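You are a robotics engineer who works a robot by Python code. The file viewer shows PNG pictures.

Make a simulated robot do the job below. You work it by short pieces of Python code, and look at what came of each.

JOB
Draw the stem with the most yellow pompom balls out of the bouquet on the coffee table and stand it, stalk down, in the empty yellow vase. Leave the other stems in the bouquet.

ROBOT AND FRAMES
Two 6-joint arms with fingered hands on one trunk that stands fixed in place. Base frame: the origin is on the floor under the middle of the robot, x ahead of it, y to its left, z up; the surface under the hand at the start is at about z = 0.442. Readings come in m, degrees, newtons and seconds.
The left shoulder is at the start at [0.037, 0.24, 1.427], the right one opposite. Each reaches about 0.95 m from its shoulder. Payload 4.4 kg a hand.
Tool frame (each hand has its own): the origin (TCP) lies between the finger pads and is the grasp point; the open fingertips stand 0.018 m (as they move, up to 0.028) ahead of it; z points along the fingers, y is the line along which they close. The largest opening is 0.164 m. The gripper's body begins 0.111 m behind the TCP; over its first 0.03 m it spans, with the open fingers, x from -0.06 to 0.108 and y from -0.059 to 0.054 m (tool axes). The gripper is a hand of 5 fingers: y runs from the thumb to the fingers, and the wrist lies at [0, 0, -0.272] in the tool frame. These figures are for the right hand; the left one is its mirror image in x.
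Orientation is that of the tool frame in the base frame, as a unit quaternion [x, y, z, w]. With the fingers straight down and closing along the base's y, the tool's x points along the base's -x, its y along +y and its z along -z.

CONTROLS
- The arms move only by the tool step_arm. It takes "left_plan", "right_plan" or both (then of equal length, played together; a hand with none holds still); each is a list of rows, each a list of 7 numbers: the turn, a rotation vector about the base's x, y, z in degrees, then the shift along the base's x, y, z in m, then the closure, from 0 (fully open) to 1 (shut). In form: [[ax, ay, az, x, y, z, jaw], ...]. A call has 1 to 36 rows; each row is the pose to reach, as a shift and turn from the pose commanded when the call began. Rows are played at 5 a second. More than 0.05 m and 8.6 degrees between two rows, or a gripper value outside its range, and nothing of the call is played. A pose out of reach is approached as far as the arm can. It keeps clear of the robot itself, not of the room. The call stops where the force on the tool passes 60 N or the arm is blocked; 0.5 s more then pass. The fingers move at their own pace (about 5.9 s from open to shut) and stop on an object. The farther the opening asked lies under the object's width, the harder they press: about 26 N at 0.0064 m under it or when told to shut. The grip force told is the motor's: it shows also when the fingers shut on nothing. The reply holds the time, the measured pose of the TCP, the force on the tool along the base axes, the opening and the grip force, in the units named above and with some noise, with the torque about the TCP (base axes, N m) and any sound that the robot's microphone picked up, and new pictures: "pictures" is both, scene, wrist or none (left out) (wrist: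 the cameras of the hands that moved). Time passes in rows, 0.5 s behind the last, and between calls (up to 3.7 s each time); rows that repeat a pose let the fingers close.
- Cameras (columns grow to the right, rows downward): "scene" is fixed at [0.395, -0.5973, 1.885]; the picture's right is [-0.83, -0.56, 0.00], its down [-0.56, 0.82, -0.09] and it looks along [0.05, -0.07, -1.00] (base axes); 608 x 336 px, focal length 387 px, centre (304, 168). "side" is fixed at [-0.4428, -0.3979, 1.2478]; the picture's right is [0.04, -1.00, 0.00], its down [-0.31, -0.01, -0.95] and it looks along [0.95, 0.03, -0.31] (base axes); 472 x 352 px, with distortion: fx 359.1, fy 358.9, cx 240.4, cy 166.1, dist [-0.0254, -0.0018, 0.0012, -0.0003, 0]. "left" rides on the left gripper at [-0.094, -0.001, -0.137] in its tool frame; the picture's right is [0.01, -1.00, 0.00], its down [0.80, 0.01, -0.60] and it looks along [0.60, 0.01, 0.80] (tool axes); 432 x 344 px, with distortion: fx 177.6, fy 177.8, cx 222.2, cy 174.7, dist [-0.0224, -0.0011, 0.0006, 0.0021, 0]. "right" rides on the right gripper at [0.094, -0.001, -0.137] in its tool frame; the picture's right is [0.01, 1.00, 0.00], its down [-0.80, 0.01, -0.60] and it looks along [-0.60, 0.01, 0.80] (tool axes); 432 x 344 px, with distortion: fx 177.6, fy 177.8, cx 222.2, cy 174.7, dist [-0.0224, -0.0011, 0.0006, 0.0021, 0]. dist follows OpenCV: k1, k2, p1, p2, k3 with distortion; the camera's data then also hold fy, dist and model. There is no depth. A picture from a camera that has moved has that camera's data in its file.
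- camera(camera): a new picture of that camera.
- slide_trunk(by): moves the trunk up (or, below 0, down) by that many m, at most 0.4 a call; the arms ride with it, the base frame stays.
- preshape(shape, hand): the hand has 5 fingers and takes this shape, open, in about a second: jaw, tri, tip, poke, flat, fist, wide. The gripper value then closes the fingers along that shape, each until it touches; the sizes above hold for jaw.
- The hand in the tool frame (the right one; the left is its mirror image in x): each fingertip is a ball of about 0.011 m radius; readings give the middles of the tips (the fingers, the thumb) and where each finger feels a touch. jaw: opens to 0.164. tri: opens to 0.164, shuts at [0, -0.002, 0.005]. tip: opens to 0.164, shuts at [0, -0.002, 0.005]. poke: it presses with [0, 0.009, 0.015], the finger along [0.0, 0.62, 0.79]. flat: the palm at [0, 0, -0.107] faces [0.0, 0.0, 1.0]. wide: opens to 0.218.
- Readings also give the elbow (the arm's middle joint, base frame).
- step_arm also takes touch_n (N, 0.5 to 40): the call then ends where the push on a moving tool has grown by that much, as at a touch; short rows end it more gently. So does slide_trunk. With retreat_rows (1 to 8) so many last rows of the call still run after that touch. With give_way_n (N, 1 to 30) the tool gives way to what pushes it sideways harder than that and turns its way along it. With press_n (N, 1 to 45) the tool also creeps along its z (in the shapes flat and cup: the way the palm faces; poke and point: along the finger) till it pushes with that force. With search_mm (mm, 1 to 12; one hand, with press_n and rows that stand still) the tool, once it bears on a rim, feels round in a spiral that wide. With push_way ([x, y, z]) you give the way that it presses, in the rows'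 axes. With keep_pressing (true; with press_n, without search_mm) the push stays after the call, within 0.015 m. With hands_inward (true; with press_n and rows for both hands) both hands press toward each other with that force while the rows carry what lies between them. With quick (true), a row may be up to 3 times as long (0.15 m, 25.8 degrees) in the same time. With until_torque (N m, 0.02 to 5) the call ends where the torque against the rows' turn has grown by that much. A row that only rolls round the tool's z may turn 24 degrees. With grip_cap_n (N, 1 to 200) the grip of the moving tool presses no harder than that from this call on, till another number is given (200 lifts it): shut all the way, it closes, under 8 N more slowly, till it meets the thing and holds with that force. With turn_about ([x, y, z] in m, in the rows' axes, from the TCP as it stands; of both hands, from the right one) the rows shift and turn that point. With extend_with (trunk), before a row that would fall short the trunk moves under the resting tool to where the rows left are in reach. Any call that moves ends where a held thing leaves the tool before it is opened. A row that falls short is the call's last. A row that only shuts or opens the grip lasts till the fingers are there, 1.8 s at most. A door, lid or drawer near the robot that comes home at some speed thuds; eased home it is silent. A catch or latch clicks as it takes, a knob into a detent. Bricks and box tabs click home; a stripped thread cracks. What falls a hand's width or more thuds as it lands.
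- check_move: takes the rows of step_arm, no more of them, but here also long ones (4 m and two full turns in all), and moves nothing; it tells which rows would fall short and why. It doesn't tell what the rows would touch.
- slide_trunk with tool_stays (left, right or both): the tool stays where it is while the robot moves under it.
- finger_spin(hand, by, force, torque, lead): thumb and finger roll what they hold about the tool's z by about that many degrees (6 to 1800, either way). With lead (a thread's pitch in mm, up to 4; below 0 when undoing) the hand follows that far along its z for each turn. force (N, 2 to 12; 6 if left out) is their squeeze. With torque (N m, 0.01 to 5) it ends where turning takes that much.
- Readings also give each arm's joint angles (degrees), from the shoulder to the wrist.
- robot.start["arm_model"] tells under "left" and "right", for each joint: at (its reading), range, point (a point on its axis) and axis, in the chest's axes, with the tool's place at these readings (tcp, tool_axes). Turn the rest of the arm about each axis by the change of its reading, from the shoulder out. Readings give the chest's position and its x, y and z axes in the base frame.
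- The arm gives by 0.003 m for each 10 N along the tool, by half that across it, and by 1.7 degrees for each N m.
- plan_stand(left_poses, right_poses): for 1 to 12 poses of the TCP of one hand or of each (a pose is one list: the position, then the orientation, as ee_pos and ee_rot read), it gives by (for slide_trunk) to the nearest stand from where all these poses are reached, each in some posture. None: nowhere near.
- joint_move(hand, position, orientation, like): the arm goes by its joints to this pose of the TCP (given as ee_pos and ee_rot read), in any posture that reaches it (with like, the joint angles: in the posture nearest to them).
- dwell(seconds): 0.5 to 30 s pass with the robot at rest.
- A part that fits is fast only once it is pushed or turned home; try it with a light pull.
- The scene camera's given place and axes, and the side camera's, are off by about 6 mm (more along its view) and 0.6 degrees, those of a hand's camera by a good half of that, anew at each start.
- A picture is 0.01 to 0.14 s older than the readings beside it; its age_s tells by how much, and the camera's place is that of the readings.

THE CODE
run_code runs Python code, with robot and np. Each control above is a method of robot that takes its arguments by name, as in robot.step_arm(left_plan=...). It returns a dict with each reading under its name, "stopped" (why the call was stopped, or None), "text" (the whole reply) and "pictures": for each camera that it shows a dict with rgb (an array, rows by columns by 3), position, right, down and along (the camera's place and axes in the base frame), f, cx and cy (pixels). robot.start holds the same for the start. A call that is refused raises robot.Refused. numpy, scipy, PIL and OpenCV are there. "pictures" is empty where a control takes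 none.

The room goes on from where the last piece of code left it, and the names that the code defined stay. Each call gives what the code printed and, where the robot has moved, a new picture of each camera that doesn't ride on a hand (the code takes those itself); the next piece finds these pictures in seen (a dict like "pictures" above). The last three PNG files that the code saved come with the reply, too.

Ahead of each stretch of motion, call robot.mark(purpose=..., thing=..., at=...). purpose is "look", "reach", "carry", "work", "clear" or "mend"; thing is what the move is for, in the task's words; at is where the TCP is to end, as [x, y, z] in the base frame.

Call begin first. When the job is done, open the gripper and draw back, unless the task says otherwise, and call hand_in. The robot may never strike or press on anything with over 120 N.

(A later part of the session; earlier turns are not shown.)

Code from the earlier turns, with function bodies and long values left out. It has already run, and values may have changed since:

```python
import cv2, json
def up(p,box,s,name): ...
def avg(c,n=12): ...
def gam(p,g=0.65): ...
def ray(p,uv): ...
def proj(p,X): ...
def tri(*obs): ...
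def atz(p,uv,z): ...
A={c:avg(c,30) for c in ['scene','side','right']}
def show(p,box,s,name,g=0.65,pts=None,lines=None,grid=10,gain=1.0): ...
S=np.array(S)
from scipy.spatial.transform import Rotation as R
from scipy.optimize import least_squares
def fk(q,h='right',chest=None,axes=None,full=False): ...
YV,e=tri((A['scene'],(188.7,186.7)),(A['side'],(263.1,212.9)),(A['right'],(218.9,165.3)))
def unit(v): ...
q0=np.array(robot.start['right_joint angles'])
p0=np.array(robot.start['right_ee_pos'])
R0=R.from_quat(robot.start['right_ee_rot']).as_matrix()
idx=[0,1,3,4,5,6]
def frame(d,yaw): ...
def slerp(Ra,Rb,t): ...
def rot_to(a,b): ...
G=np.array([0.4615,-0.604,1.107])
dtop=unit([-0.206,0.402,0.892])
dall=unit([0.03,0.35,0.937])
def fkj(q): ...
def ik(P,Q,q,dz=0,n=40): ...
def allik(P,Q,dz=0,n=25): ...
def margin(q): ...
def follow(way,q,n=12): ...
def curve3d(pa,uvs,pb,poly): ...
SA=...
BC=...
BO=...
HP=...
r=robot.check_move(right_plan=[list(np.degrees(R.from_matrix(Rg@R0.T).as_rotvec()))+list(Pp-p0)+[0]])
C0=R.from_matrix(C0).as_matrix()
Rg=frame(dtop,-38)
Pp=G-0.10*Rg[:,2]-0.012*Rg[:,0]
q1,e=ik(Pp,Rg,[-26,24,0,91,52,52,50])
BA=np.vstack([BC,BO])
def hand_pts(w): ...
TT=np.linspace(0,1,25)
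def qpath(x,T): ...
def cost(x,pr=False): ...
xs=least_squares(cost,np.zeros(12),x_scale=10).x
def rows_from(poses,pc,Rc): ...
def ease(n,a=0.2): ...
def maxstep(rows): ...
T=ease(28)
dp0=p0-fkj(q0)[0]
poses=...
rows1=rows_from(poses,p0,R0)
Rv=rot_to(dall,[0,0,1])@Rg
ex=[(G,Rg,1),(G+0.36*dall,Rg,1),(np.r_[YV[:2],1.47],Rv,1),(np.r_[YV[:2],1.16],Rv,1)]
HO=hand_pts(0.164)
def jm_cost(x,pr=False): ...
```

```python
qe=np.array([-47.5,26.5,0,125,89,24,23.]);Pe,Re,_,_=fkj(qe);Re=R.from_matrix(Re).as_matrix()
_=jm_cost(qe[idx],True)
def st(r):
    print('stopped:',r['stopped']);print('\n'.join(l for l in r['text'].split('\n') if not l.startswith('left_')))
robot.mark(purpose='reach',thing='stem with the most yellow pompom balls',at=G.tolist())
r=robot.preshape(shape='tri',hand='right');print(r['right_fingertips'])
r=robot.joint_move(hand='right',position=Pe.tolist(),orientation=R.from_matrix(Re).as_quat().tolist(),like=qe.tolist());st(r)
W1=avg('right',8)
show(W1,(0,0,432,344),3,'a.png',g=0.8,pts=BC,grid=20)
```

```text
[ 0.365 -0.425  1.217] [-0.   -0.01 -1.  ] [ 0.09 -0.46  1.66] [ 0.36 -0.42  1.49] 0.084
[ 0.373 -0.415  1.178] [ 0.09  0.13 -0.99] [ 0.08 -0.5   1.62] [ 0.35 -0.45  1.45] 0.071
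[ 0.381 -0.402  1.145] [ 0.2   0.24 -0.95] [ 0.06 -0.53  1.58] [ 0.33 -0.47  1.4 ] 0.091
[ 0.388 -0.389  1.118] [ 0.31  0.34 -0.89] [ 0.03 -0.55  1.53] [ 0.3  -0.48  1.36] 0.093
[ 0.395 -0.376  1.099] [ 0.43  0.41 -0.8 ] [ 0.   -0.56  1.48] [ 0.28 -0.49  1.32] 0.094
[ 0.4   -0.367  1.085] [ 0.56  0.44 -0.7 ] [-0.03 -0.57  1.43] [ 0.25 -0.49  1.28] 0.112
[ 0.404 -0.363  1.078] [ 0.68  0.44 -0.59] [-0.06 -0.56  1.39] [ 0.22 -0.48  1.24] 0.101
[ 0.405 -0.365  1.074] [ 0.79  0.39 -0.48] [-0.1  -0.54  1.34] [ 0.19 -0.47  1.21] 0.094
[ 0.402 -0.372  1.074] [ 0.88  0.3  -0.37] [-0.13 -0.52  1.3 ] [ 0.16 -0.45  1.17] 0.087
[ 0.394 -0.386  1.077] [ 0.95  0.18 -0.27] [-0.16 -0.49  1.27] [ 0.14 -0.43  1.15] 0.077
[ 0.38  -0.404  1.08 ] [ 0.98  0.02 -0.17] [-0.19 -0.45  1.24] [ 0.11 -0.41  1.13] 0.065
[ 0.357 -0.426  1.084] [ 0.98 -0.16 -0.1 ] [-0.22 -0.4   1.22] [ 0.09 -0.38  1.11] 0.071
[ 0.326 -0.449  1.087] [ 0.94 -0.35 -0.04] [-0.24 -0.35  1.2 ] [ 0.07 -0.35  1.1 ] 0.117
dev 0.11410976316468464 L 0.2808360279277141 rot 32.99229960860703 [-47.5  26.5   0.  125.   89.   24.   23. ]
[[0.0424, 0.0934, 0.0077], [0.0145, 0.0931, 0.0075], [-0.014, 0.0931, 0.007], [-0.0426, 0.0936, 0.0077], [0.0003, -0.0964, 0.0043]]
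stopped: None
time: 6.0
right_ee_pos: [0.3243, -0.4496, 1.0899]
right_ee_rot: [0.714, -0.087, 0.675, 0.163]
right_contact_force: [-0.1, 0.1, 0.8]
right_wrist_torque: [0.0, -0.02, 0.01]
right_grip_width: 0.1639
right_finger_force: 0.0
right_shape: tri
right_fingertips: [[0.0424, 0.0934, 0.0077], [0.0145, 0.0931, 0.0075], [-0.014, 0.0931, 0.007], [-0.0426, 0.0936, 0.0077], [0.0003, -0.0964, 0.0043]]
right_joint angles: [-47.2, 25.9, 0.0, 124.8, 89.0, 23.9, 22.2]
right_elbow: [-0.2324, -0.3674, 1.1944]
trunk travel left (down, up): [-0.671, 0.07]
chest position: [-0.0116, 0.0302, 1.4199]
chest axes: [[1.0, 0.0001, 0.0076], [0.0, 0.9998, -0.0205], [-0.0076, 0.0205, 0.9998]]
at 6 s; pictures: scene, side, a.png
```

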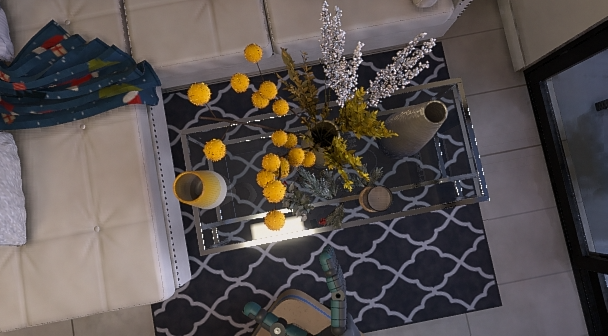

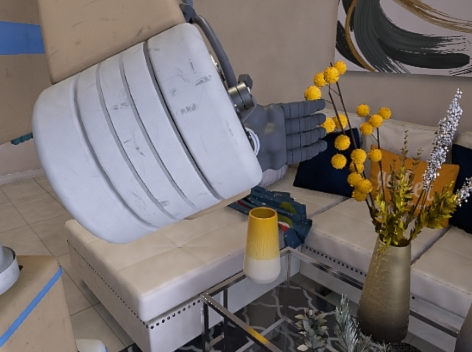

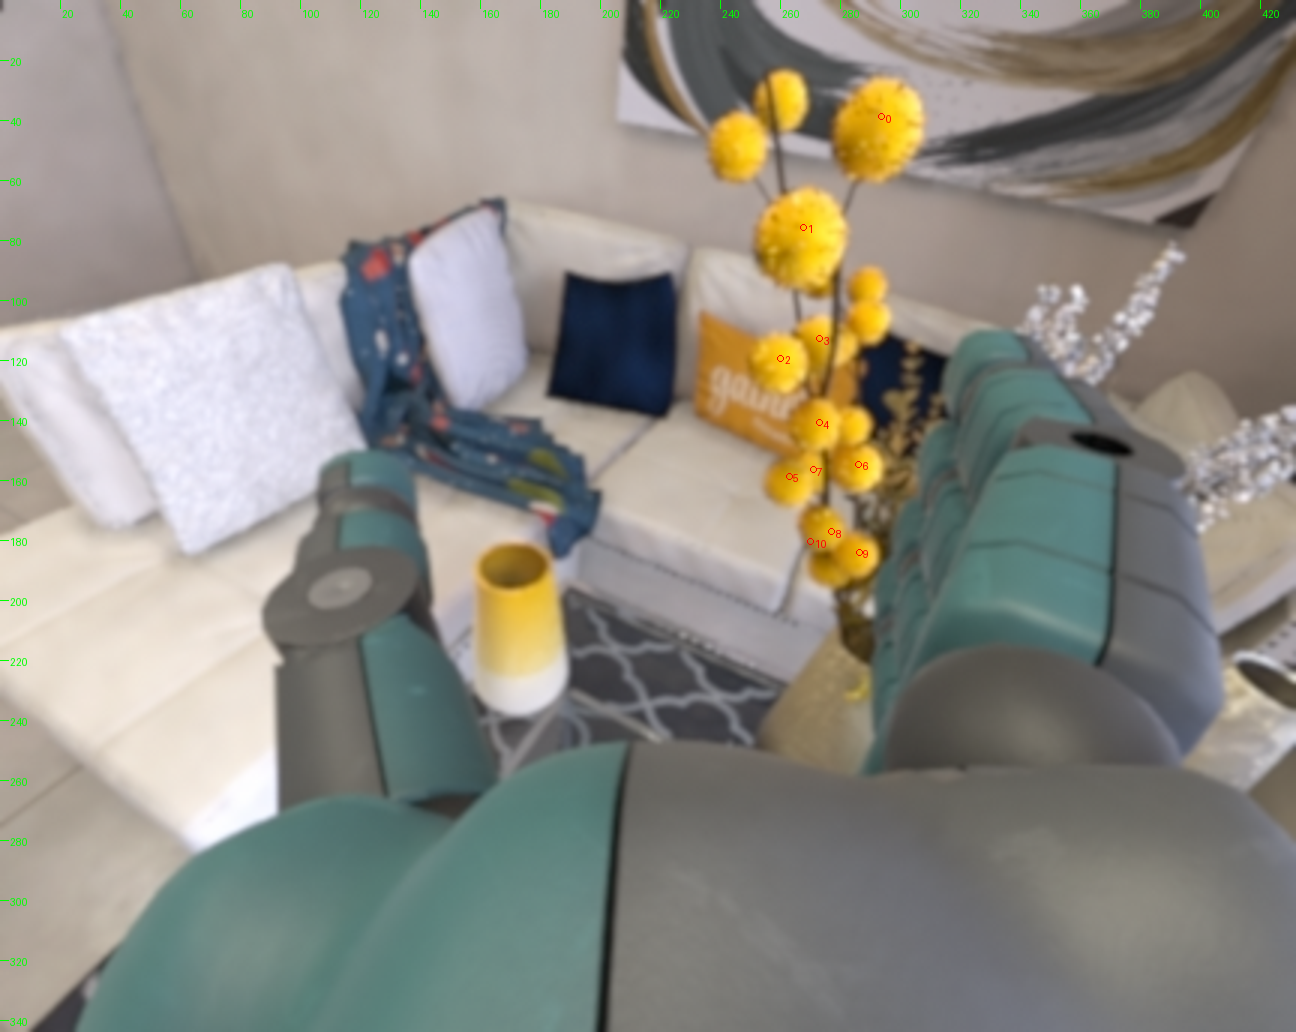

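```python
show(W1,(230,15,330,165),8,'b.png',g=0.8,lines=[S])
pc,Rc=Pe.copy(),Re.copy()
Pp=G-0.075*Rg[:,2]-0.008*Rg[:,0]
T=ease(12,0.3)
c1=G-0.14*Rg[:,2]-0.01*Rg[:,0]
poses=[((1-t)**2*pc+2*t*(1-t)*c1+t*t*Pp,slerp(Rc,Rg,t),0.42*(i+1)/12) for i,t in enumerate(T)]
for p,r_,j in poses:
    H=np.vstack([hand_pts(0.164*(1-j)),HO]);print(p.round(3),np.linalg.norm((p+H@r_.T)[:,None]-BA[None],axis=2).min().round(3))
rows=rows_from(poses,pc,Rc);print(maxstep(rows))
ex=[(G,Rg,1),(G+0.36*dall,Rg,1),(np.r_[YV[:2],1.47],Rv,1),(np.r_[YV[:2],1.16],Rv,1)]
print(robot.check_move(right_plan=rows+rows_from(ex,pc,Rc))['text'])
```

```text
[ 0.327 -0.451  1.086] 0.115
[ 0.331 -0.459  1.081] 0.113
[ 0.337 -0.472  1.075] 0.111
[ 0.346 -0.488  1.067] 0.109
[ 0.356 -0.504  1.062] 0.107
[ 0.366 -0.518  1.059] 0.105
[ 0.376 -0.531  1.058] 0.103
[ 0.386 -0.543  1.059] 0.099
[ 0.396 -0.554  1.062] 0.095
[ 0.403 -0.56   1.065] 0.088
[ 0.408 -0.564  1.068] 0.08
[ 0.409 -0.565  1.069] 0.077
(np.float64(3.9069828483876745), np.float64(0.020204665985795702), np.float64(3.9069828483876776))
every row is in reach
right fingertips at the last pose, as now bent (base frame): [[0.64, -0.508, 1.193], [0.647, -0.51, 1.165], [0.654, -0.511, 1.137], [0.661, -0.513, 1.109], [0.775, -0.369, 1.172]]
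at 6 s; pictures: scene, side, b.png
```

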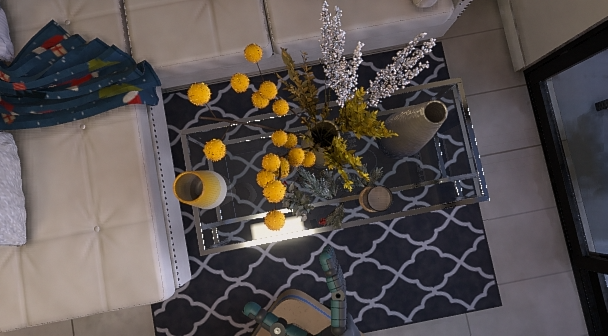

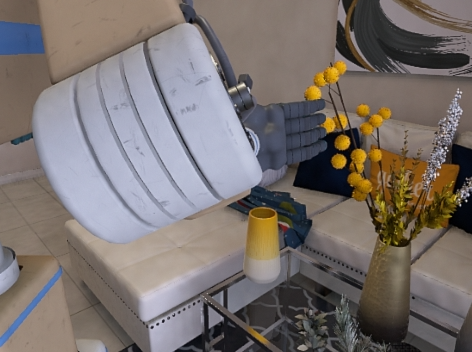

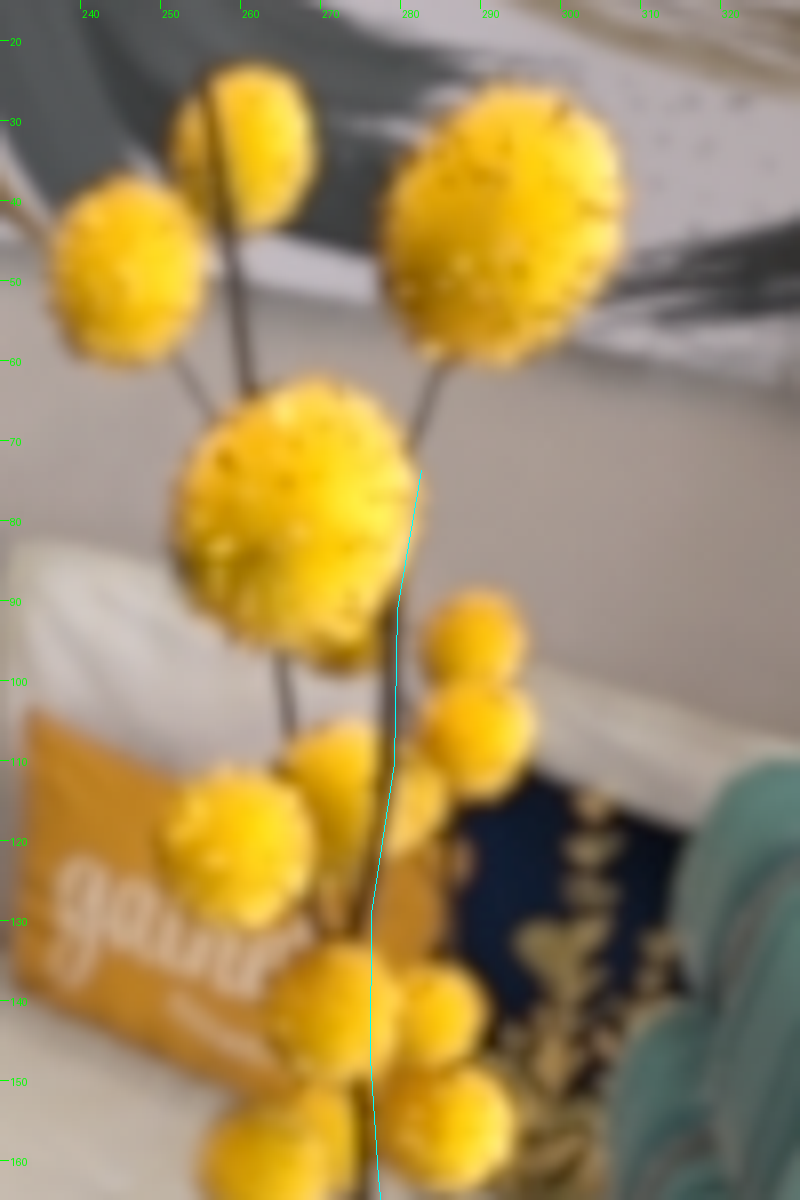

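```python
def go(poses,**kw):
    global pc,Rc
    rows=rows_from(poses,pc,Rc)
    r=robot.step_arm(right_plan=rows,**kw)
    if r['stopped'] is None: pc,Rc=poses[-1][0].copy(),poses[-1][1].copy()
    else: pc,Rc=np.array(r['right_ee_pos']),R.from_quat(r['right_ee_rot']).as_matrix()
    st(r);print('cmd',pc,'err',np.array(r['right_ee_pos'])-pc,np.degrees((R.from_quat(r['right_ee_rot'])*R.from_matrix(Rc).inv()).as_rotvec()));return r
robot.mark(purpose='reach',thing='stem with the most yellow pompom balls',at=G.tolist())
r=go(poses)
W2=avg('right',8);SC2=avg('scene',8);SD2=avg('side',8);r2=robot.camera(camera='right');print(r2.keys());rd2=r
show(W2,(100,0,360,260),4,'a.png',g=0.8,pts=BC,grid=20)
def tips(r): return np.array(r['right_ee_pos'])+np.array(r['right_fingertips'])@R.from_quat(r['right_ee_rot']).as_matrix().T
show(SC2,(220,140,360,300),7,'b.png',g=0.7,pts=tips(r))
show(SD2,(260,50,380,170),8,'c.png',g=0.7,pts=tips(r))
```

```text
stopped: None
time: 8.9
right_ee_pos: [0.4071, -0.5645, 1.0728]
right_ee_rot: [0.525, -0.125, 0.766, 0.349]
right_contact_force: [-0.6, 0.2, 0.9]
right_wrist_torque: [0.0, 0.02, 0.07]
right_grip_width: 0.0995
right_finger_force: 4.1
right_shape: tri
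right_fingertips: [[0.0433, 0.0594, 0.007], [0.0134, 0.0598, 0.0068], [-0.0136, 0.06, 0.0064], [-0.0428, 0.0604, 0.007], [0.0002, -0.0636, 0.0035]]
right_joint angles: [-17.7, 22.9, 0.0, 83.0, 58.3, 55.2, 45.9]
right_elbow: [-0.0647, -0.3749, 1.1026]
right joints allow a turn about the tool's z of: [130.0, -210.0]
trunk travel left (down, up): [-0.671, 0.07]
chest position: [-0.0107, 0.0288, 1.4213]
chest axes: [[1.0, 0.0002, 0.0064], [0.0, 0.9998, -0.0201], [-0.0064, 0.0201, 0.9998]]
cmd [ 0.4094 -0.5653  1.0686] err [-0.0023  0.0008  0.0042] [-0.1038  0.0892  0.0501]
dict_keys(['stopped', 'text', 'taken', 'pictures'])
at 9 s; pictures: scene, side, a.png, b.png, c.png
```

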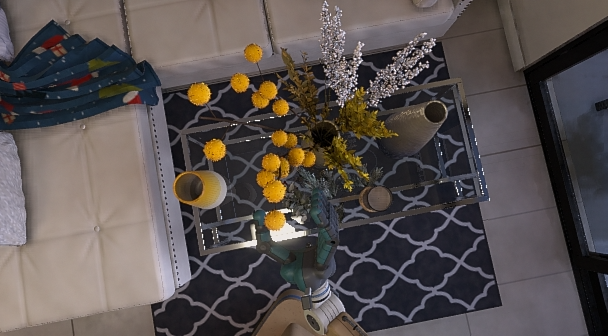

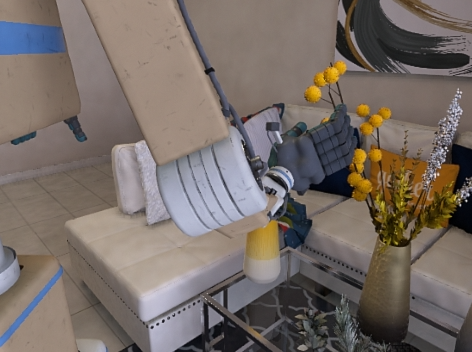

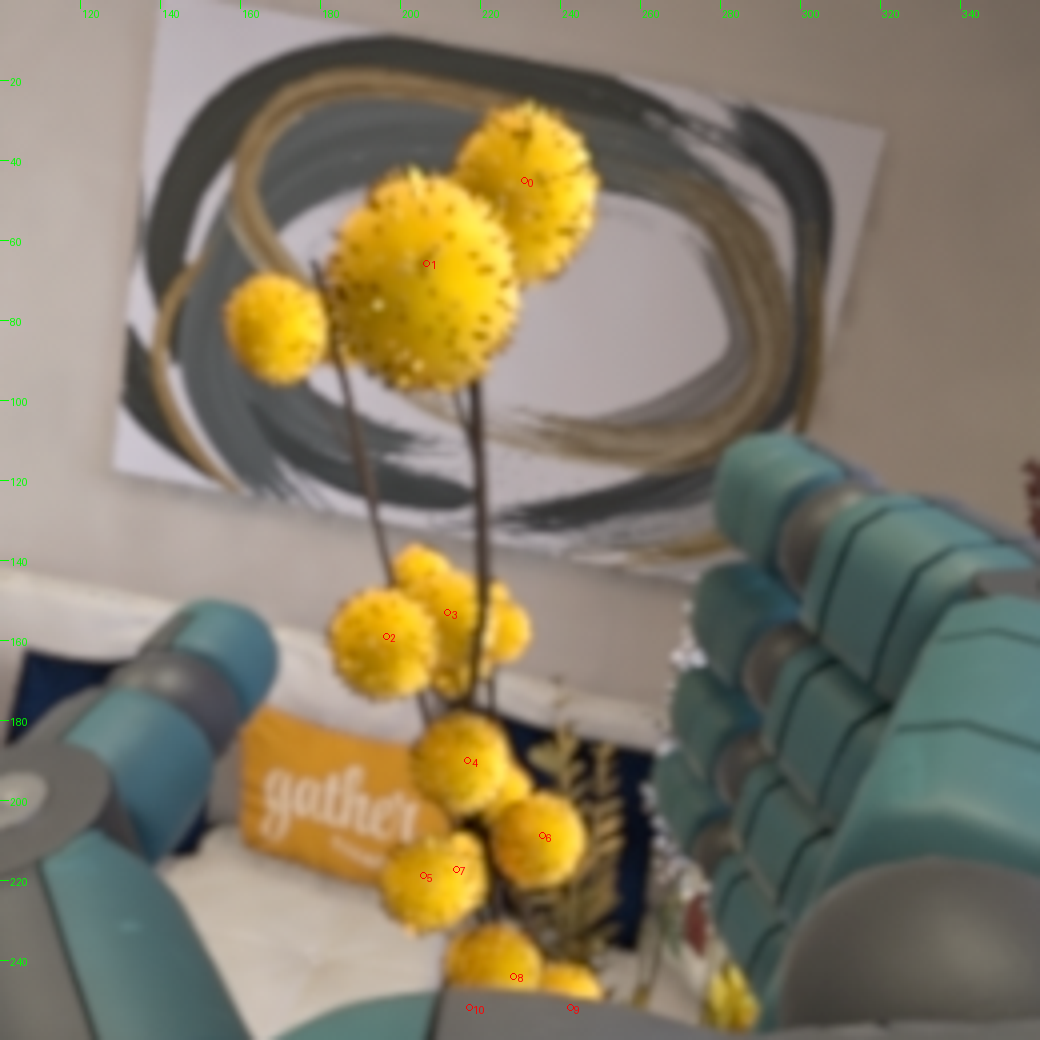

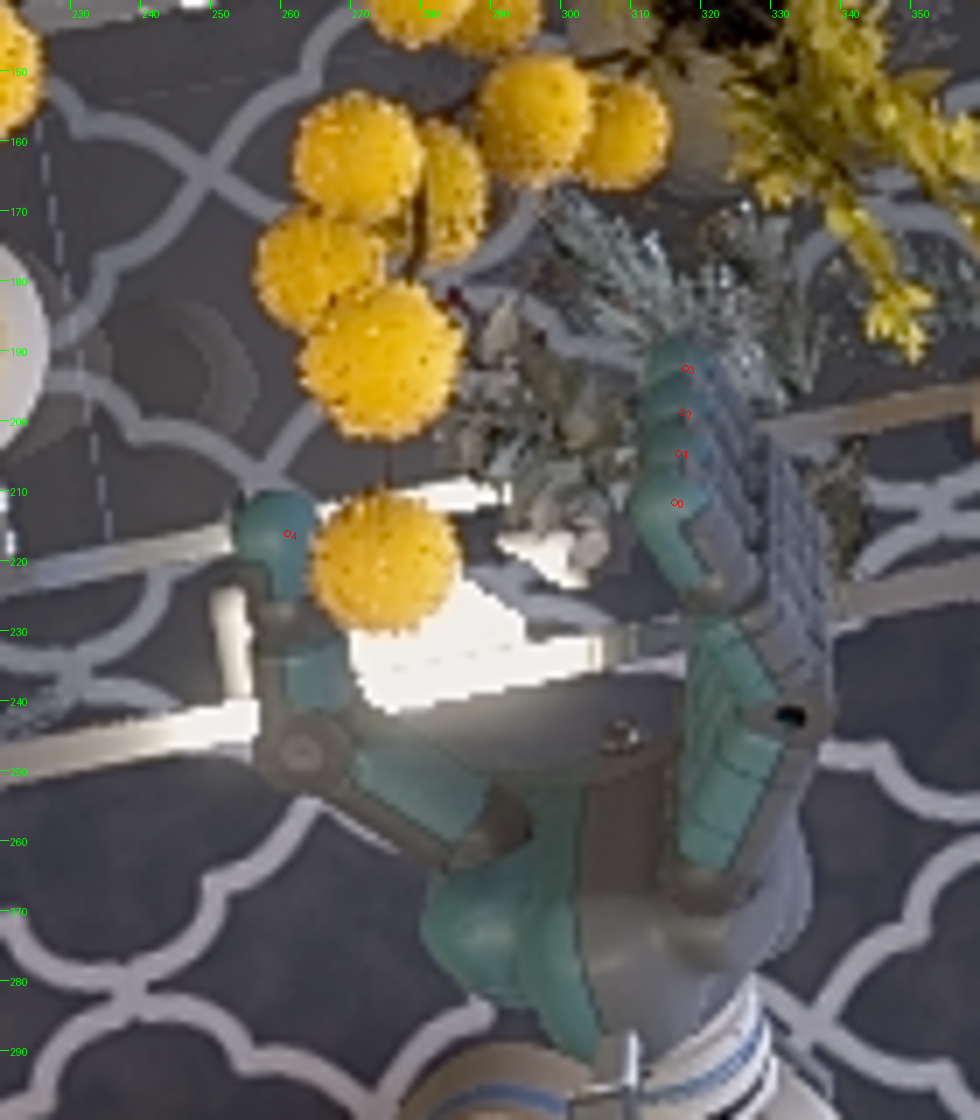

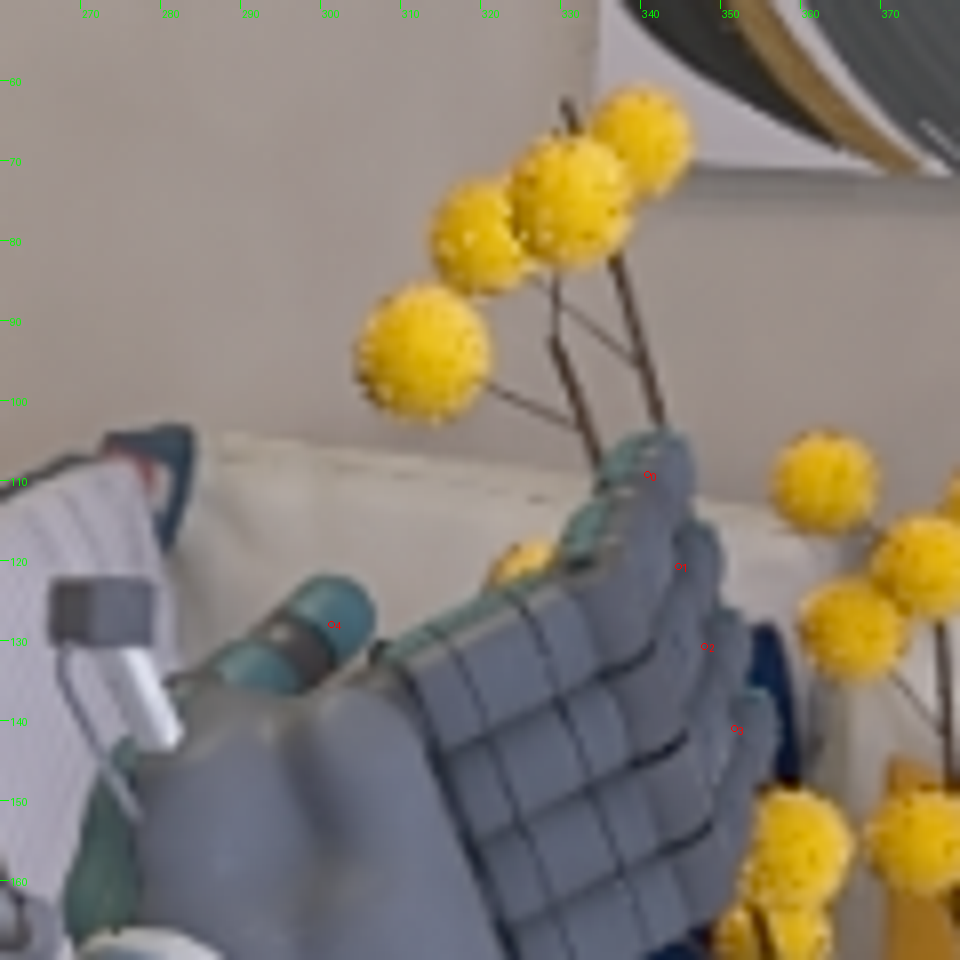

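```python
from scipy.ndimage import map_coordinates
def yel(p):
    a=p['rgb'].astype(float);return (a[...,0]-a[...,2])/(a.sum(2)+60)
def fitball(p,X,rad=0.021,it=3):
    Y=yel(p);o=p['position'];v=unit(X-o);a=np.arcsin(rad/np.linalg.norm(X-o));a0=a
    for _ in range(it):
        e1=unit(np.cross(v,p['down']));e2=np.cross(v,e1);E=[]
        for th in np.linspace(0,2*np.pi,48,endpoint=False):
            s=np.linspace(0.6,1.45,35)*a;D=np.cos(s)[:,None]*v+np.sin(s)[:,None]*(np.cos(th)*e1+np.sin(th)*e2)
            uv=proj(p,o+D);y=map_coordinates(Y,[uv[:,1]-.5,uv[:,0]-.5],order=1)
            if y[0]>0.3 and y[-4:].max()<0.17:
                k=np.argmax(y<0.5*(y[:5].mean()+y[-3:].mean()));E.append(unit(D[k]+D[k-1]))
        if len(E)<14:return None
        E=np.array(E)
        s=least_squares(lambda x:np.r_[np.arccos(E@unit(v+x[0]*e1+x[1]*e2))-x[2],2*(x[2]-a0)],[0,0,a],loss='soft_l1',f_scale=0.003)
        v=unit(v+s.x[0]*e1+s.x[1]*e2);a=s.x[2]
    return proj(p,o+v)[0],len(E),np.sin(a)*np.linalg.norm(X-o)
cams={'scene':A['scene'],'side':A['side'],'w0':A['right'],'w1':W1,'w2':W2}
use={0:['scene','side','w1','w2'],1:['scene','side','w1','w2'],2:['scene','side','w1','w2'],3:['scene','side'],4:['side','w1','w2'],5:['side','w1','w2'],6:['scene','side','w1','w2'],9:['scene','side','w1'],11:['scene','side','w1'],12:['scene','side','w1','w2'],14:['scene','side','w1']}
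obs=[]
for i,cs in use.items():
    for c in cs:
        f=fitball(cams[c],BA[i])
        print(i,c,None if f is None else (f[0].round(1),f[1],round(f[2],4)))
        if f is not None: obs.append((i,c,f[0],0.5 if f[1]>22 else 1.0))
obs+=[(18,'scene',(188.7,186.7),.4),(18,'side',(263.1,212.9),.4),(18,'w0',(218.9,165.3),.5),(18,'w1',(515/3,565/3),.6)]
X0=np.vstack([BA,YV]);tp=tips(rd2)
fix=[(tp[4],'scene',(259.3,215.8),1.),(tp[0],'scene',(315.6,212.7),1.),(tp[4],'side',(301,127.3),1.),(tp[0],'side',(341.5,108.5),1.),(tp[4],'w2',(153,165.5),2.),(tp[0],'w2',(293,122.5),2.)]
def corr(p,x,local=False):
    p=dict(p);M=np.stack([p['right'],p['down'],p['along']],1);M2=M@R.from_rotvec(x[3:]).as_matrix()
    p['position']=p['position']+M@x[:3];p['right'],p['down'],p['along']=M2.T;return p
def camset(x): return {'scene':corr(cams['scene'],x[0:6]),'side':corr(cams['side'],x[6:12]),**{k:corr(cams[k],x[12:18]+x[18+6*j:24+6*j]) for j,k in enumerate(('w0','w1','w2'))}}
ids=sorted({o[0] for o in obs})
sig=np.r_[[.004,.004,.007,.007,.007,.007]*2,[.002,.002,.004,.004,.004,.004],[.0006,.0006,.0006,.002,.002,.002]*3]
def res(x):
    cs=camset(x);X=dict(zip(ids,x[36:].reshape(-1,3)))
    return np.r_[np.concatenate([(proj(cs[c],X[i])[0]-uv)/s for i,c,uv,s in obs]+[(proj(cs[c],P)[0]-uv)/s for P,c,uv,s in fix]),x[:36]/sig]
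sol=least_squares(res,np.r_[np.zeros(36),X0[ids].ravel()],loss='soft_l1',x_scale=0.01);xb=sol.x
print(xb[:36].reshape(-1,6));print(np.c_[ids,xb[36:].reshape(-1,3)]);print(sol.fun.round(1))
CS=camset(xb)
```

```text
0 scene (array([274.8, 191. ]), 34, np.float64(0.0211))
0 side (array([331.1,  75.1]), 26, np.float64(0.0193))
0 w1 (array([291.9,  44.2]), 48, np.float64(0.0186))
0 w2 (array([229.9,  49.7]), 33, np.float64(0.0194))
1 scene (array([275.2, 220.4]), 48, np.float64(0.0189))
1 side (array([313. ,  94.5]), 41, np.float64(0.0187))
1 w1 (array([266.9,  80.5]), 44, np.float64(0.0188))
1 w2 (array([206.2,  72.3]), 34, np.float64(0.019))
2 scene (array([265.6, 178.9]), 20, np.float64(0.0199))
2 side (array([328.6, 126.4]), 39, np.float64(0.021))
2 w1 (array([259.5, 121.5]), 15, np.float64(0.0189))
2 w2 (array([196.4, 161. ]), 31, np.float64(0.0182))
3 scene (array([272.5, 164.4]), 25, np.float64(0.0235))
3 side (array([340.3, 121.6]), 38, np.float64(0.0194))
4 side (array([342.6, 142.7]), 38, np.float64(0.0227))
4 w1 None
4 w2 (array([216.6, 191.9]), 17, np.float64(0.0208))
5 side (array([338.9, 161.3]), 34, np.float64(0.0226))
5 w1 (array([263.2, 160.7]), 24, np.float64(0.0181))
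5 w2 (array([209.1, 218.6]), 15, np.float64(0.0229))
6 scene (array([296.7, 156.7]), 19, np.float64(0.0215))
6 side (array([357.8, 156.4]), 24, np.float64(0.0215))
6 w1 None
6 w2 None
9 scene (array([308.1, 160.3]), 27, np.float64(0.0197))
9 side None
9 w1 (array([287.2, 185.4]), 24, np.float64(0.0202))
11 scene (array([199.6,  94.3]), 48, np.float64(0.021))
11 side (array([339.3,  68.3]), 35, np.float64(0.0196))
11 w1 (array([260.6,  33.9]), 40, np.float64(0.0209))
12 scene (array([215.2, 150.1]), 48, np.float64(0.021))
12 side (array([320.8,  79.5]), 27, np.float64(0.0193))
12 w1 (array([246.,  49.]), 40, np.float64(0.0188))
12 w2 (array([169.8,  82.2]), 35, np.float64(0.0201))
14 scene (array([253.2,  53.3]), 48, np.float64(0.0186))
14 side (array([384.4, 113.8]), 37, np.float64(0.0185))
14 w1 (array([289.1,  95.8]), 36, np.float64(0.018))
[[-0.0006 -0.001   0.0029 -0.0013  0.0036  0.0005]
 [-0.0008  0.0009  0.0046 -0.      0.0016 -0.0012]
 [ 0.0016 -0.0008 -0.0028 -0.0008 -0.0006 -0.0012]
 [-0.      0.      0.     -0.0004 -0.0002 -0.    ]
 [ 0.     -0.0002 -0.0001  0.0007  0.0002 -0.0006]
 [ 0.0001  0.0001  0.0001 -0.0005 -0.0002  0.0003]]
[[ 0.      0.4471 -0.5835  1.1915]
 [ 1.      0.4183 -0.5386  1.1492]
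 [ 2.      0.4876 -0.5937  1.062 ]
 [ 3.      0.4913 -0.6253  1.0722]
 [ 4.      0.4764 -0.6323  1.0188]
 [ 5.      0.4813 -0.6287  0.9682]
 [ 6.      0.4657 -0.6728  0.9857]
 [ 9.      0.4407 -0.6901  0.9146]
 [11.      0.6561 -0.651   1.2002]
 [12.      0.5821 -0.5843  1.1715]
 [14.      0.6647 -0.8007  1.065 ]
 [18.      0.7049 -0.4382  0.7083]]
[-0.7  0.6 -0.1  0.7  0.5 -0.9  0.1  0.6 -0.2 -0.2 -0.   0.2 -0.3  0.2  0.3 -0.2  0.2 -0.9 -1.1 -1.7  0.1  0.2  0.2  0.4  0.1 -0.1 -0.2 -0.  -0.1
  0.4  0.1 -0.5  0.3 -0.9  0.4  0.  -1.7  1.4 -0.6  0.5  0.4  0.   1.  -0.1 -0.8 -0.3  0.2  0.   0.6 -0.5 -0.7  0.1  0.2 -0.4 -0.3  0.4  0.2  0.2
 -0.2 -0.4 -0.1  0.1  0.2  0.2  0.1 -0.1 -0.1  0.2 -0.   0.  -0.1  0.3  0.4  0.3  0.5  0.6 -0.3 -0.8  0.4  0.3 -0.2  0.2  1.2 -0.6 -0.5 -0.8 -0.1
 -0.2  0.4 -0.2  0.5  0.1 -0.2  0.2  0.7 -0.   0.2 -0.2  0.8 -0.4 -0.7 -0.2 -0.2 -0.3 -0.   0.1  0.  -0.2 -0.1 -0.   0.  -0.3 -0.2  0.3  0.1 -0.3
  0.2  0.1  0.1 -0.2 -0.1  0.2]
at 9 s; pictures: none, as the robot has not moved
```

```python
def track(p,curve,v0,v1,w=2.5):
    uv=proj(p,curve);o=np.argsort(uv[:,1]);g=p['rgb'].astype(float).mean(2);out=[]
    for v in np.arange(v0,v1)+.5:
        u=np.interp(v,uv[o,1],uv[o,0]);us=u+np.linspace(-w,w,51);y=map_coordinates(g,[np.full(51,v-.5),us-.5],order=3);k=np.argmin(y)
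        if 0<k<50: out.append((us[k],v))
    return np.array(out)
S0=S[:4]+[-0.001,0,-0.002]
TR={'side':track(CS['side'],S0,95,132),'scene':track(CS['scene'],S0,168,179),'w1':track(CS['w1'],S0,96,131),'w2':track(CS['w2'],S0,98,176,3.5)}
zz=np.linspace(1.02,1.17,200)
def crv(x,z): d=np.asarray(z)-1.1;return np.stack([x[0]+x[1]*d+x[2]*d*d,x[3]+x[4]*d+x[5]*d*d,z],-1)
def rs(x):
    out=[]
    for c,t in TR.items():
        uv=proj(CS[c],crv(x,zz));o=np.argsort(uv[:,1]);out.append(np.interp(t[:,1],uv[o,1],uv[o,0])-t[:,0])
    return np.concatenate(out)
s=least_squares(rs,[0.462,-0.23,0,-0.607,0.45,0],loss='soft_l1',f_scale=0.3);xc=s.x;print(xc,np.abs(s.fun).mean())
print(crv(xc,np.array([1.15,1.126,1.107,1.09,1.06,1.04])))
zg=1.103
G2=crv(xc,np.array(zg));d2=unit(crv(xc,np.array(zg+0.03))-crv(xc,np.array(zg-0.03)));print(G2,d2,np.degrees(np.arccos(d2@dtop)))
Rg2=frame(d2,-38)
XB=dict(zip(ids,xb[36:].reshape(-1,3)))
print('balls in tool',[(i,((XB[i]-G2)@Rg2).round(3)) for i in range(6)])
print('stalk in tool',(crv(xc,np.array([1.148,1.14,1.124,1.115,1.09,1.066,1.04]))-G2)@Rg2)
for c,b,n in (('w2',(170,80,270,200),'a.png'),('side',(305,70,365,145),'b.png'),('scene',(255,150,305,205),'c.png')): show(CS[c],b,10,n,g=0.7,lines=[crv(xc,zz)])
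```

```text
[ 0.4615 -0.2264  3.2129 -0.6064  0.4618 -0.6852] 0.2460459426334065
[[ 0.4582 -0.5851  1.15  ]
 [ 0.4578 -0.5949  1.126 ]
 [ 0.4601 -0.6032  1.107 ]
 [ 0.4641 -0.6111  1.09  ]
 [ 0.4757 -0.626   1.06  ]
 [ 0.4867 -0.6366  1.04  ]]
[ 0.4609 -0.6051  1.103 ] [-0.1851  0.409   0.8936] 1.2660284048113768
balls in tool [(0, array([0.09 , 0.011, 0.014])), (1, array([ 0.076, -0.01 , -0.049])), (2, array([-0.037, -0.034, -0.004])), (3, array([-0.041, -0.012,  0.021])), (4, array([-0.089, -0.007, -0.008])), (5, array([-0.134, -0.022, -0.027]))]
stalk in tool [[ 0.0486 -0.0034  0.0055]
 [ 0.0402 -0.0023  0.0037]
 [ 0.0231 -0.0007  0.0012]
 [ 0.0133 -0.0002  0.0004]
 [-0.0147 -0.0003  0.0005]
 [-0.0426 -0.0023  0.0037]
 [-0.074  -0.0066  0.0107]]
at 9 s; pictures: a.png, b.png, c.png
```

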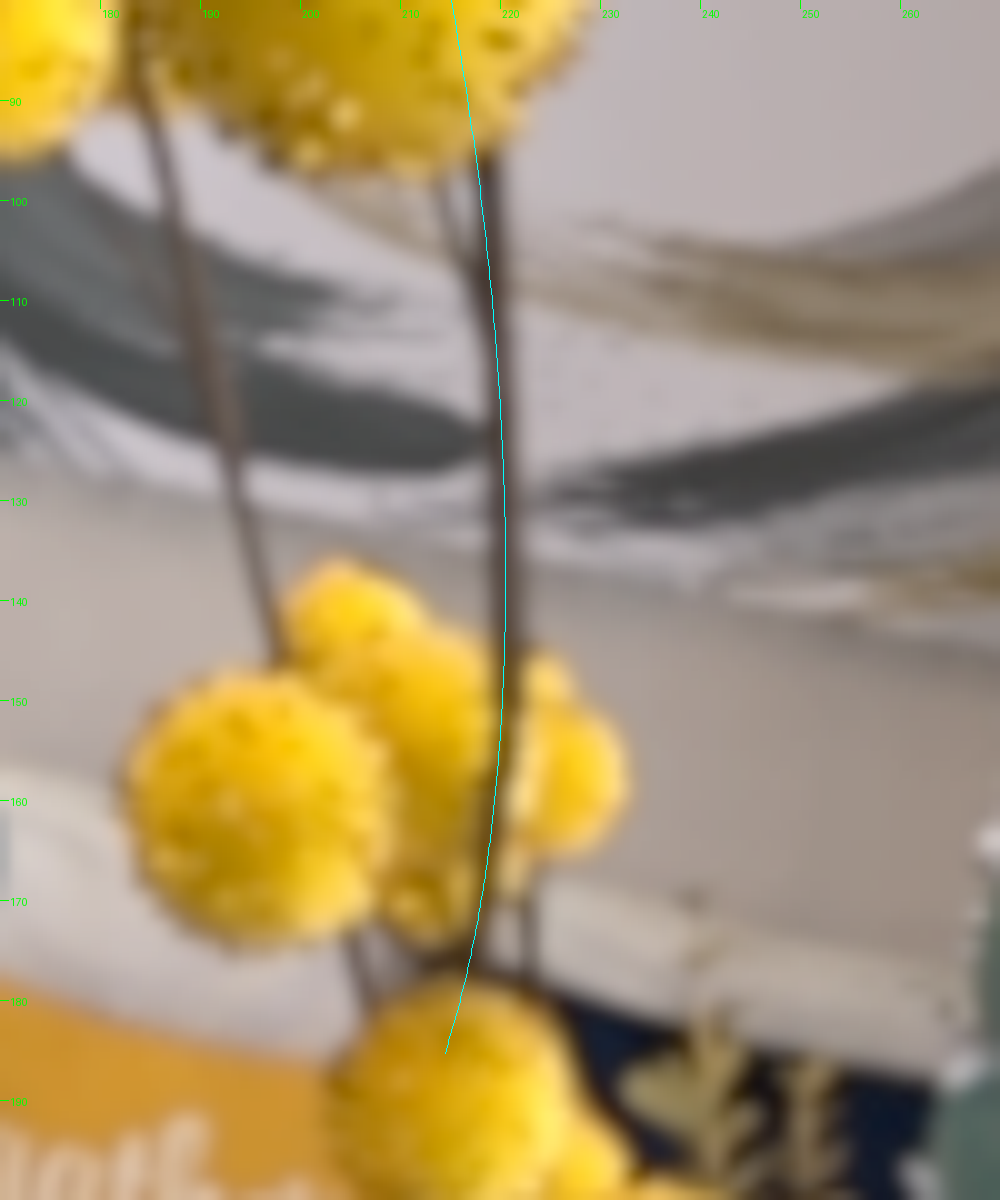

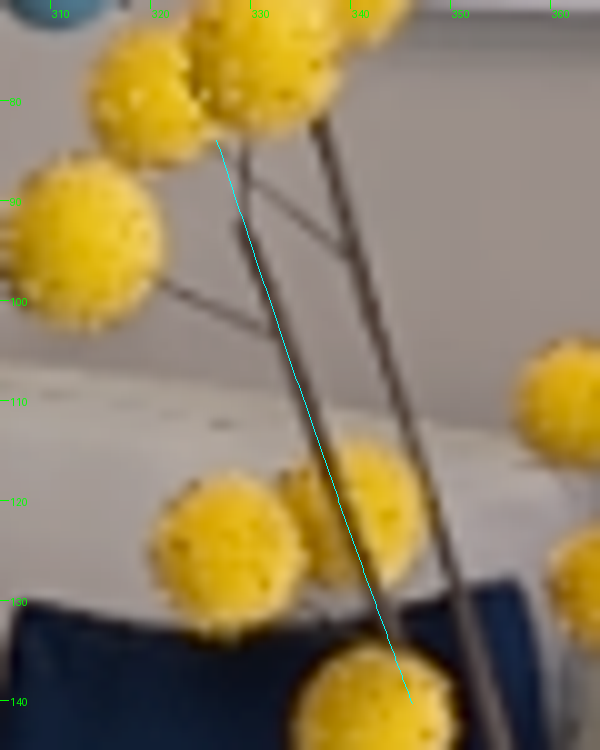

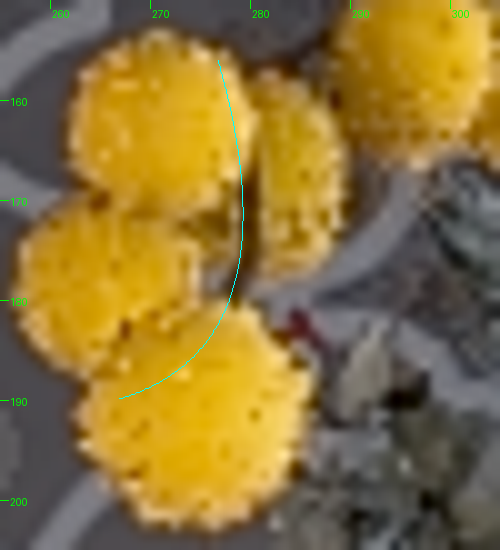

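```python
print(W2['position']-Rc@np.array([0.094,-0.001,-0.137])-pc)
pc=pc+np.array([-0.002,0.0003,0.0035])
Gs=np.array([0.4607,-0.6040,1.1055]);Rg=frame(unit([-0.20,0.406,0.892]),-38)
Gt=Gs-Rg@np.array([0,-0.0015,0.004])
T=np.r_[ease(10,0.35),1,1]
c1=Gt-0.035*Rg[:,2]
poses=[((1-t)**2*pc+2*t*(1-t)*c1+t*t*Gt,slerp(Rc,Rg,t),0.42+0.42*(i+1)/12) for i,t in enumerate(ease(12,0.4))]
robot.mark(purpose='reach',thing='stem with the most yellow pompom balls',at=Gt.tolist())
r=go(poses)
def look(n=6):
    return corr(avg('right',n),xb[12:18]),corr(avg('scene',n),xb[0:6]),corr(avg('side',n),xb[6:12])
W3,SC3,SD3=look()
show(W3,(140,20,310,240),5,'a.png',g=0.8,pts=np.vstack([tips(r),Gs]+[XB[i] for i in range(6)]),grid=20)
show(SC3,(240,140,330,250),9,'b.png',g=0.7,pts=np.vstack([tips(r),Gs]))
show(SD3,(290,60,380,160),9,'c.png',g=0.7,pts=np.vstack([tips(r),Gs]))
```

```text
[-0.0025  0.0011  0.0032]
stopped: None
time: 12.8
right_ee_pos: [0.4582, -0.6024, 1.1004]
right_ee_rot: [0.524, -0.122, 0.765, 0.353]
right_contact_force: [-0.2, -0.4, 0.8]
right_wrist_torque: [0.03, 0.0, 0.02]
right_grip_width: 0.0263
right_finger_force: 0.1
right_shape: tri
right_fingertips: [[0.0425, 0.0253, 0.0056], [0.0137, 0.025, 0.0058], [-0.0141, 0.0254, 0.0057], [-0.0434, 0.0254, 0.0058], [0.0007, -0.0268, 0.002]]
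right_joint angles: [-11.3, 28.5, 0.0, 79.8, 65.1, 52.2, 43.1]
right_elbow: [-0.0216, -0.4116, 1.1078]
right joints allow a turn about the tool's z of: [130.0, -210.0]
trunk travel left (down, up): [-0.671, 0.07]
chest position: [-0.0093, 0.0278, 1.4212]
chest axes: [[1.0, 0.0001, 0.0058], [0.0, 0.9998, -0.0197], [-0.0058, 0.0197, 0.9998]]
cmd [ 0.4568 -0.6028  1.1041] err [ 0.0014  0.0004 -0.0037] [-0.4244 -0.0761 -0.0093]
at 13 s; pictures: scene, side, a.png, b.png, c.png
```

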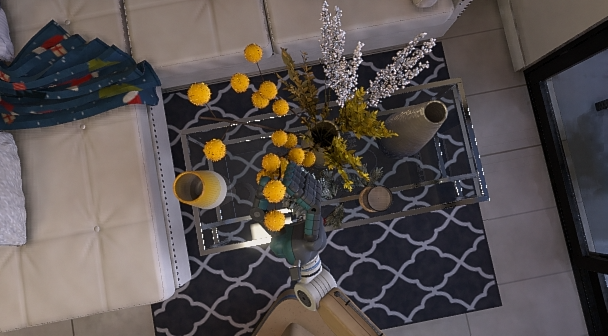

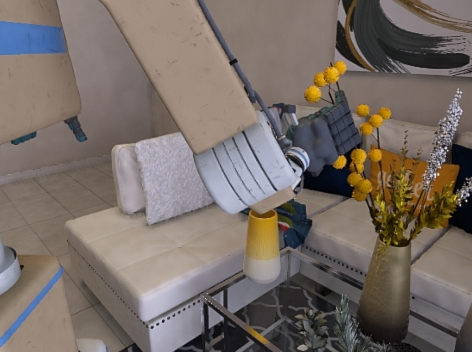

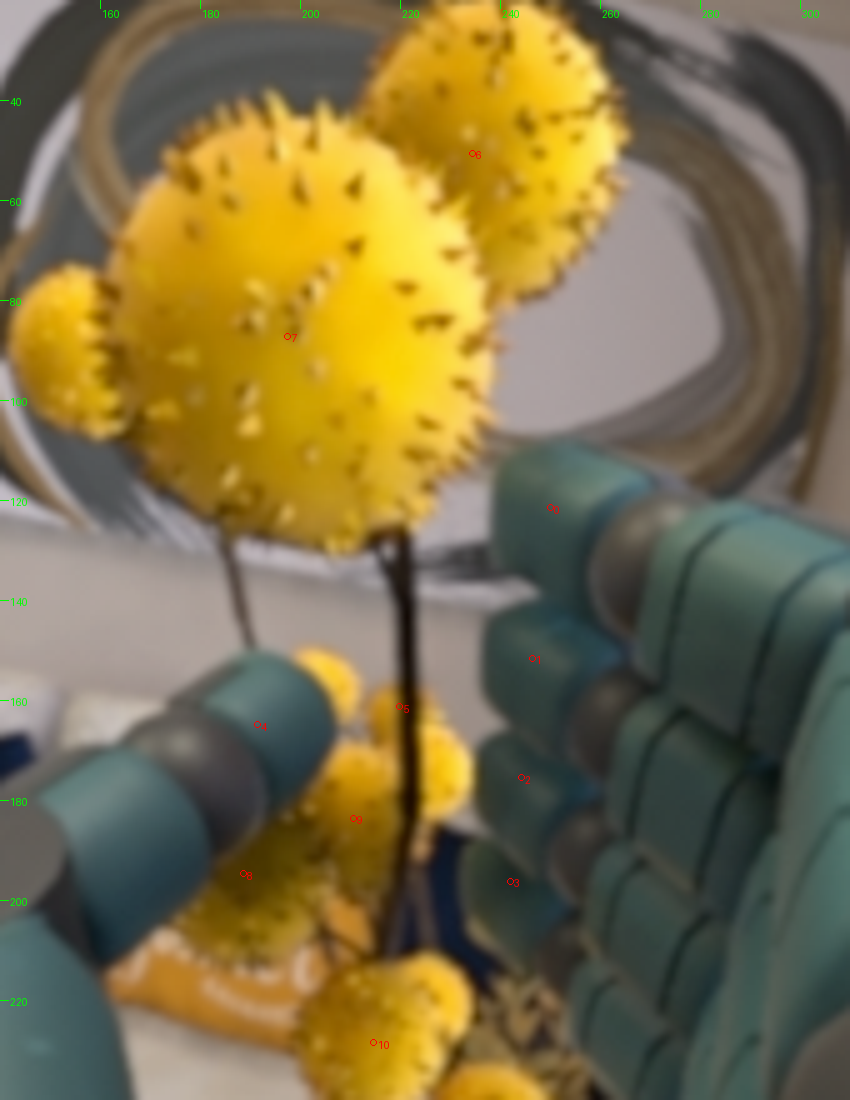

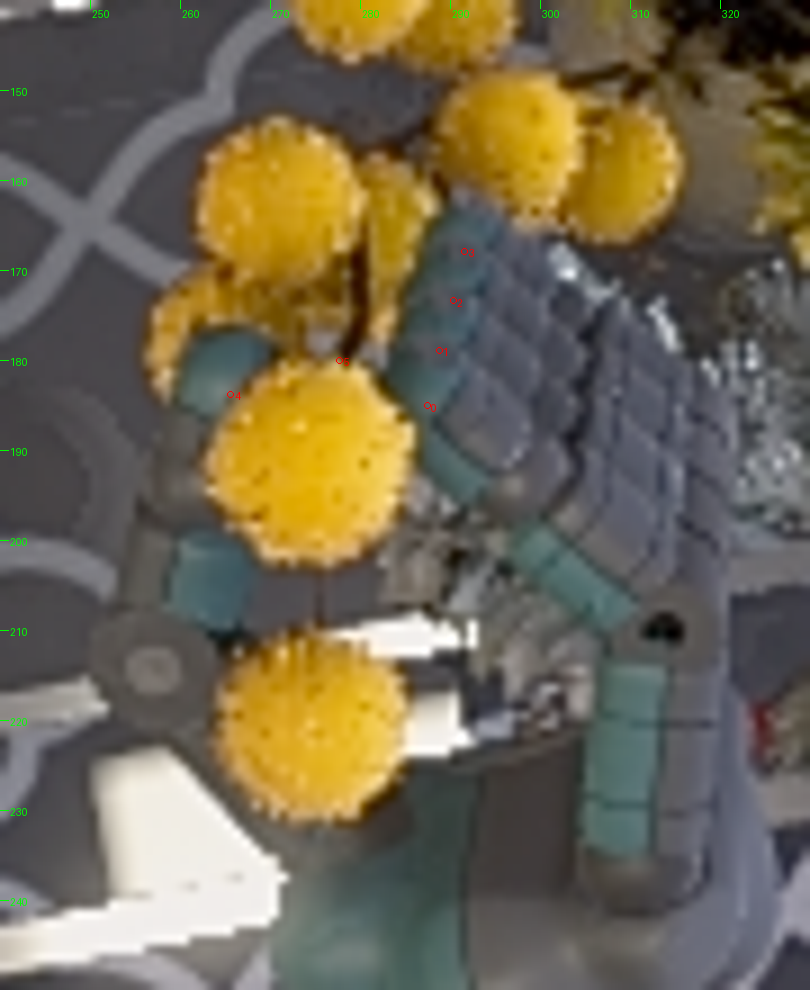

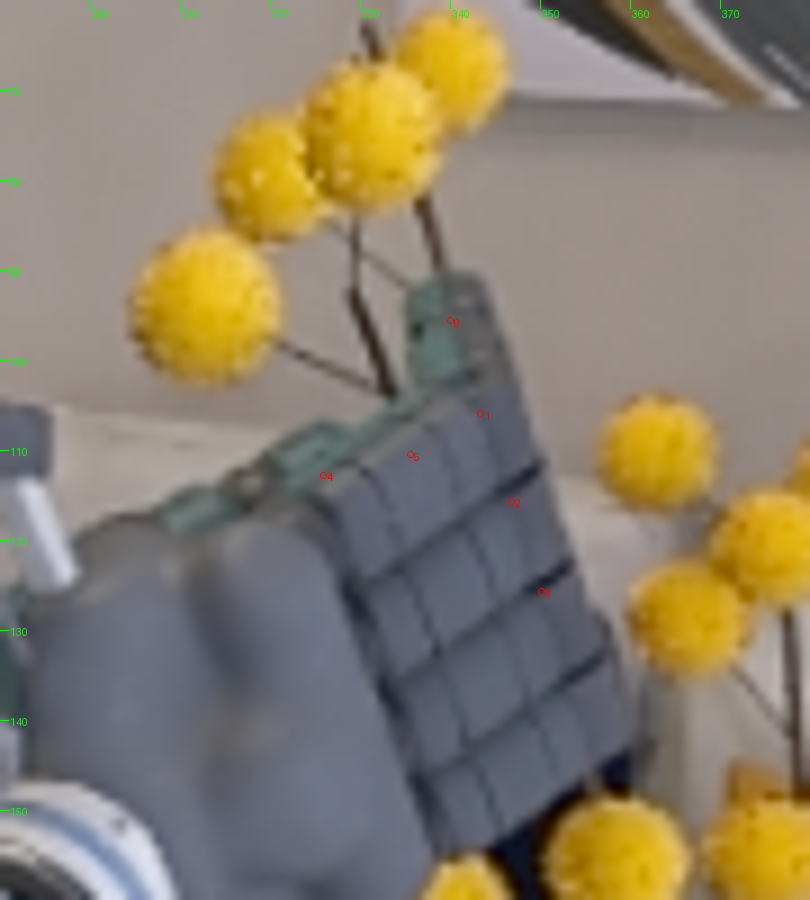

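```python
pc=np.array([0.4578,-0.6025,1.102])
r=go([(pc,Rc,1.0)]*3)
W4,SC4,SD4=look()
show(W4,(140,20,310,240),5,'a.png',g=0.8,pts=np.vstack([tips(r),Gs]+[XB[i] for i in range(6)]),grid=20)
show(SC4,(230,100,370,250),7,'b.png',g=0.7,pts=[XB[i] for i in (0,1,3,6,9)])
show(SD4,(290,50,430,260),5,'c.png',g=0.7,pts=[XB[i] for i in (0,1,5,6,9)])
rd4=r
```

```text
stopped: None
time: 14.8
right_ee_pos: [0.4582, -0.6025, 1.1007]
right_ee_rot: [0.525, -0.123, 0.765, 0.351]
right_contact_force: [0.8, -1.5, -0.3]
right_mean force: [0.05, -0.23, 0.27]
right_wrist_torque: [0.0, 0.0, 0.0]
right_grip_width: 0.0013
right_finger_force: 26.2
right_shape: tri
right_fingertips: [[0.0424, 0.0095, 0.0061], [0.0136, 0.0097, 0.0054], [-0.0146, 0.0106, 0.0062], [-0.043, 0.0105, 0.0065], [0.001, -0.0135, 0.0018]]
right_touch: [[0.0422, 0.0011, 0.0063], [0.0138, 0.0014, 0.0053], [-0.0139, 0.0028, 0.0039], [-0.0414, -0.0016, 0.0051], [0.0, -0.0021, 0.0026]]
right_joint angles: [-11.3, 28.5, 0.0, 79.8, 65.1, 52.2, 43.2]
right_elbow: [-0.0216, -0.4116, 1.1078]
right joints allow a turn about the tool's z of: [130.0, -210.0]
trunk travel left (down, up): [-0.671, 0.07]
chest position: [-0.0095, 0.0278, 1.4212]
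chest axes: [[1.0, 0.0001, 0.0059], [0.0, 0.9998, -0.0198], [-0.0059, 0.0198, 0.9998]]
cmd [ 0.4578 -0.6025  1.102 ] err [ 0.0004  0.     -0.0013] [-0.176  -0.0573  0.12  ]
at 15 s; pictures: scene, side, a.png, b.png, c.png
```

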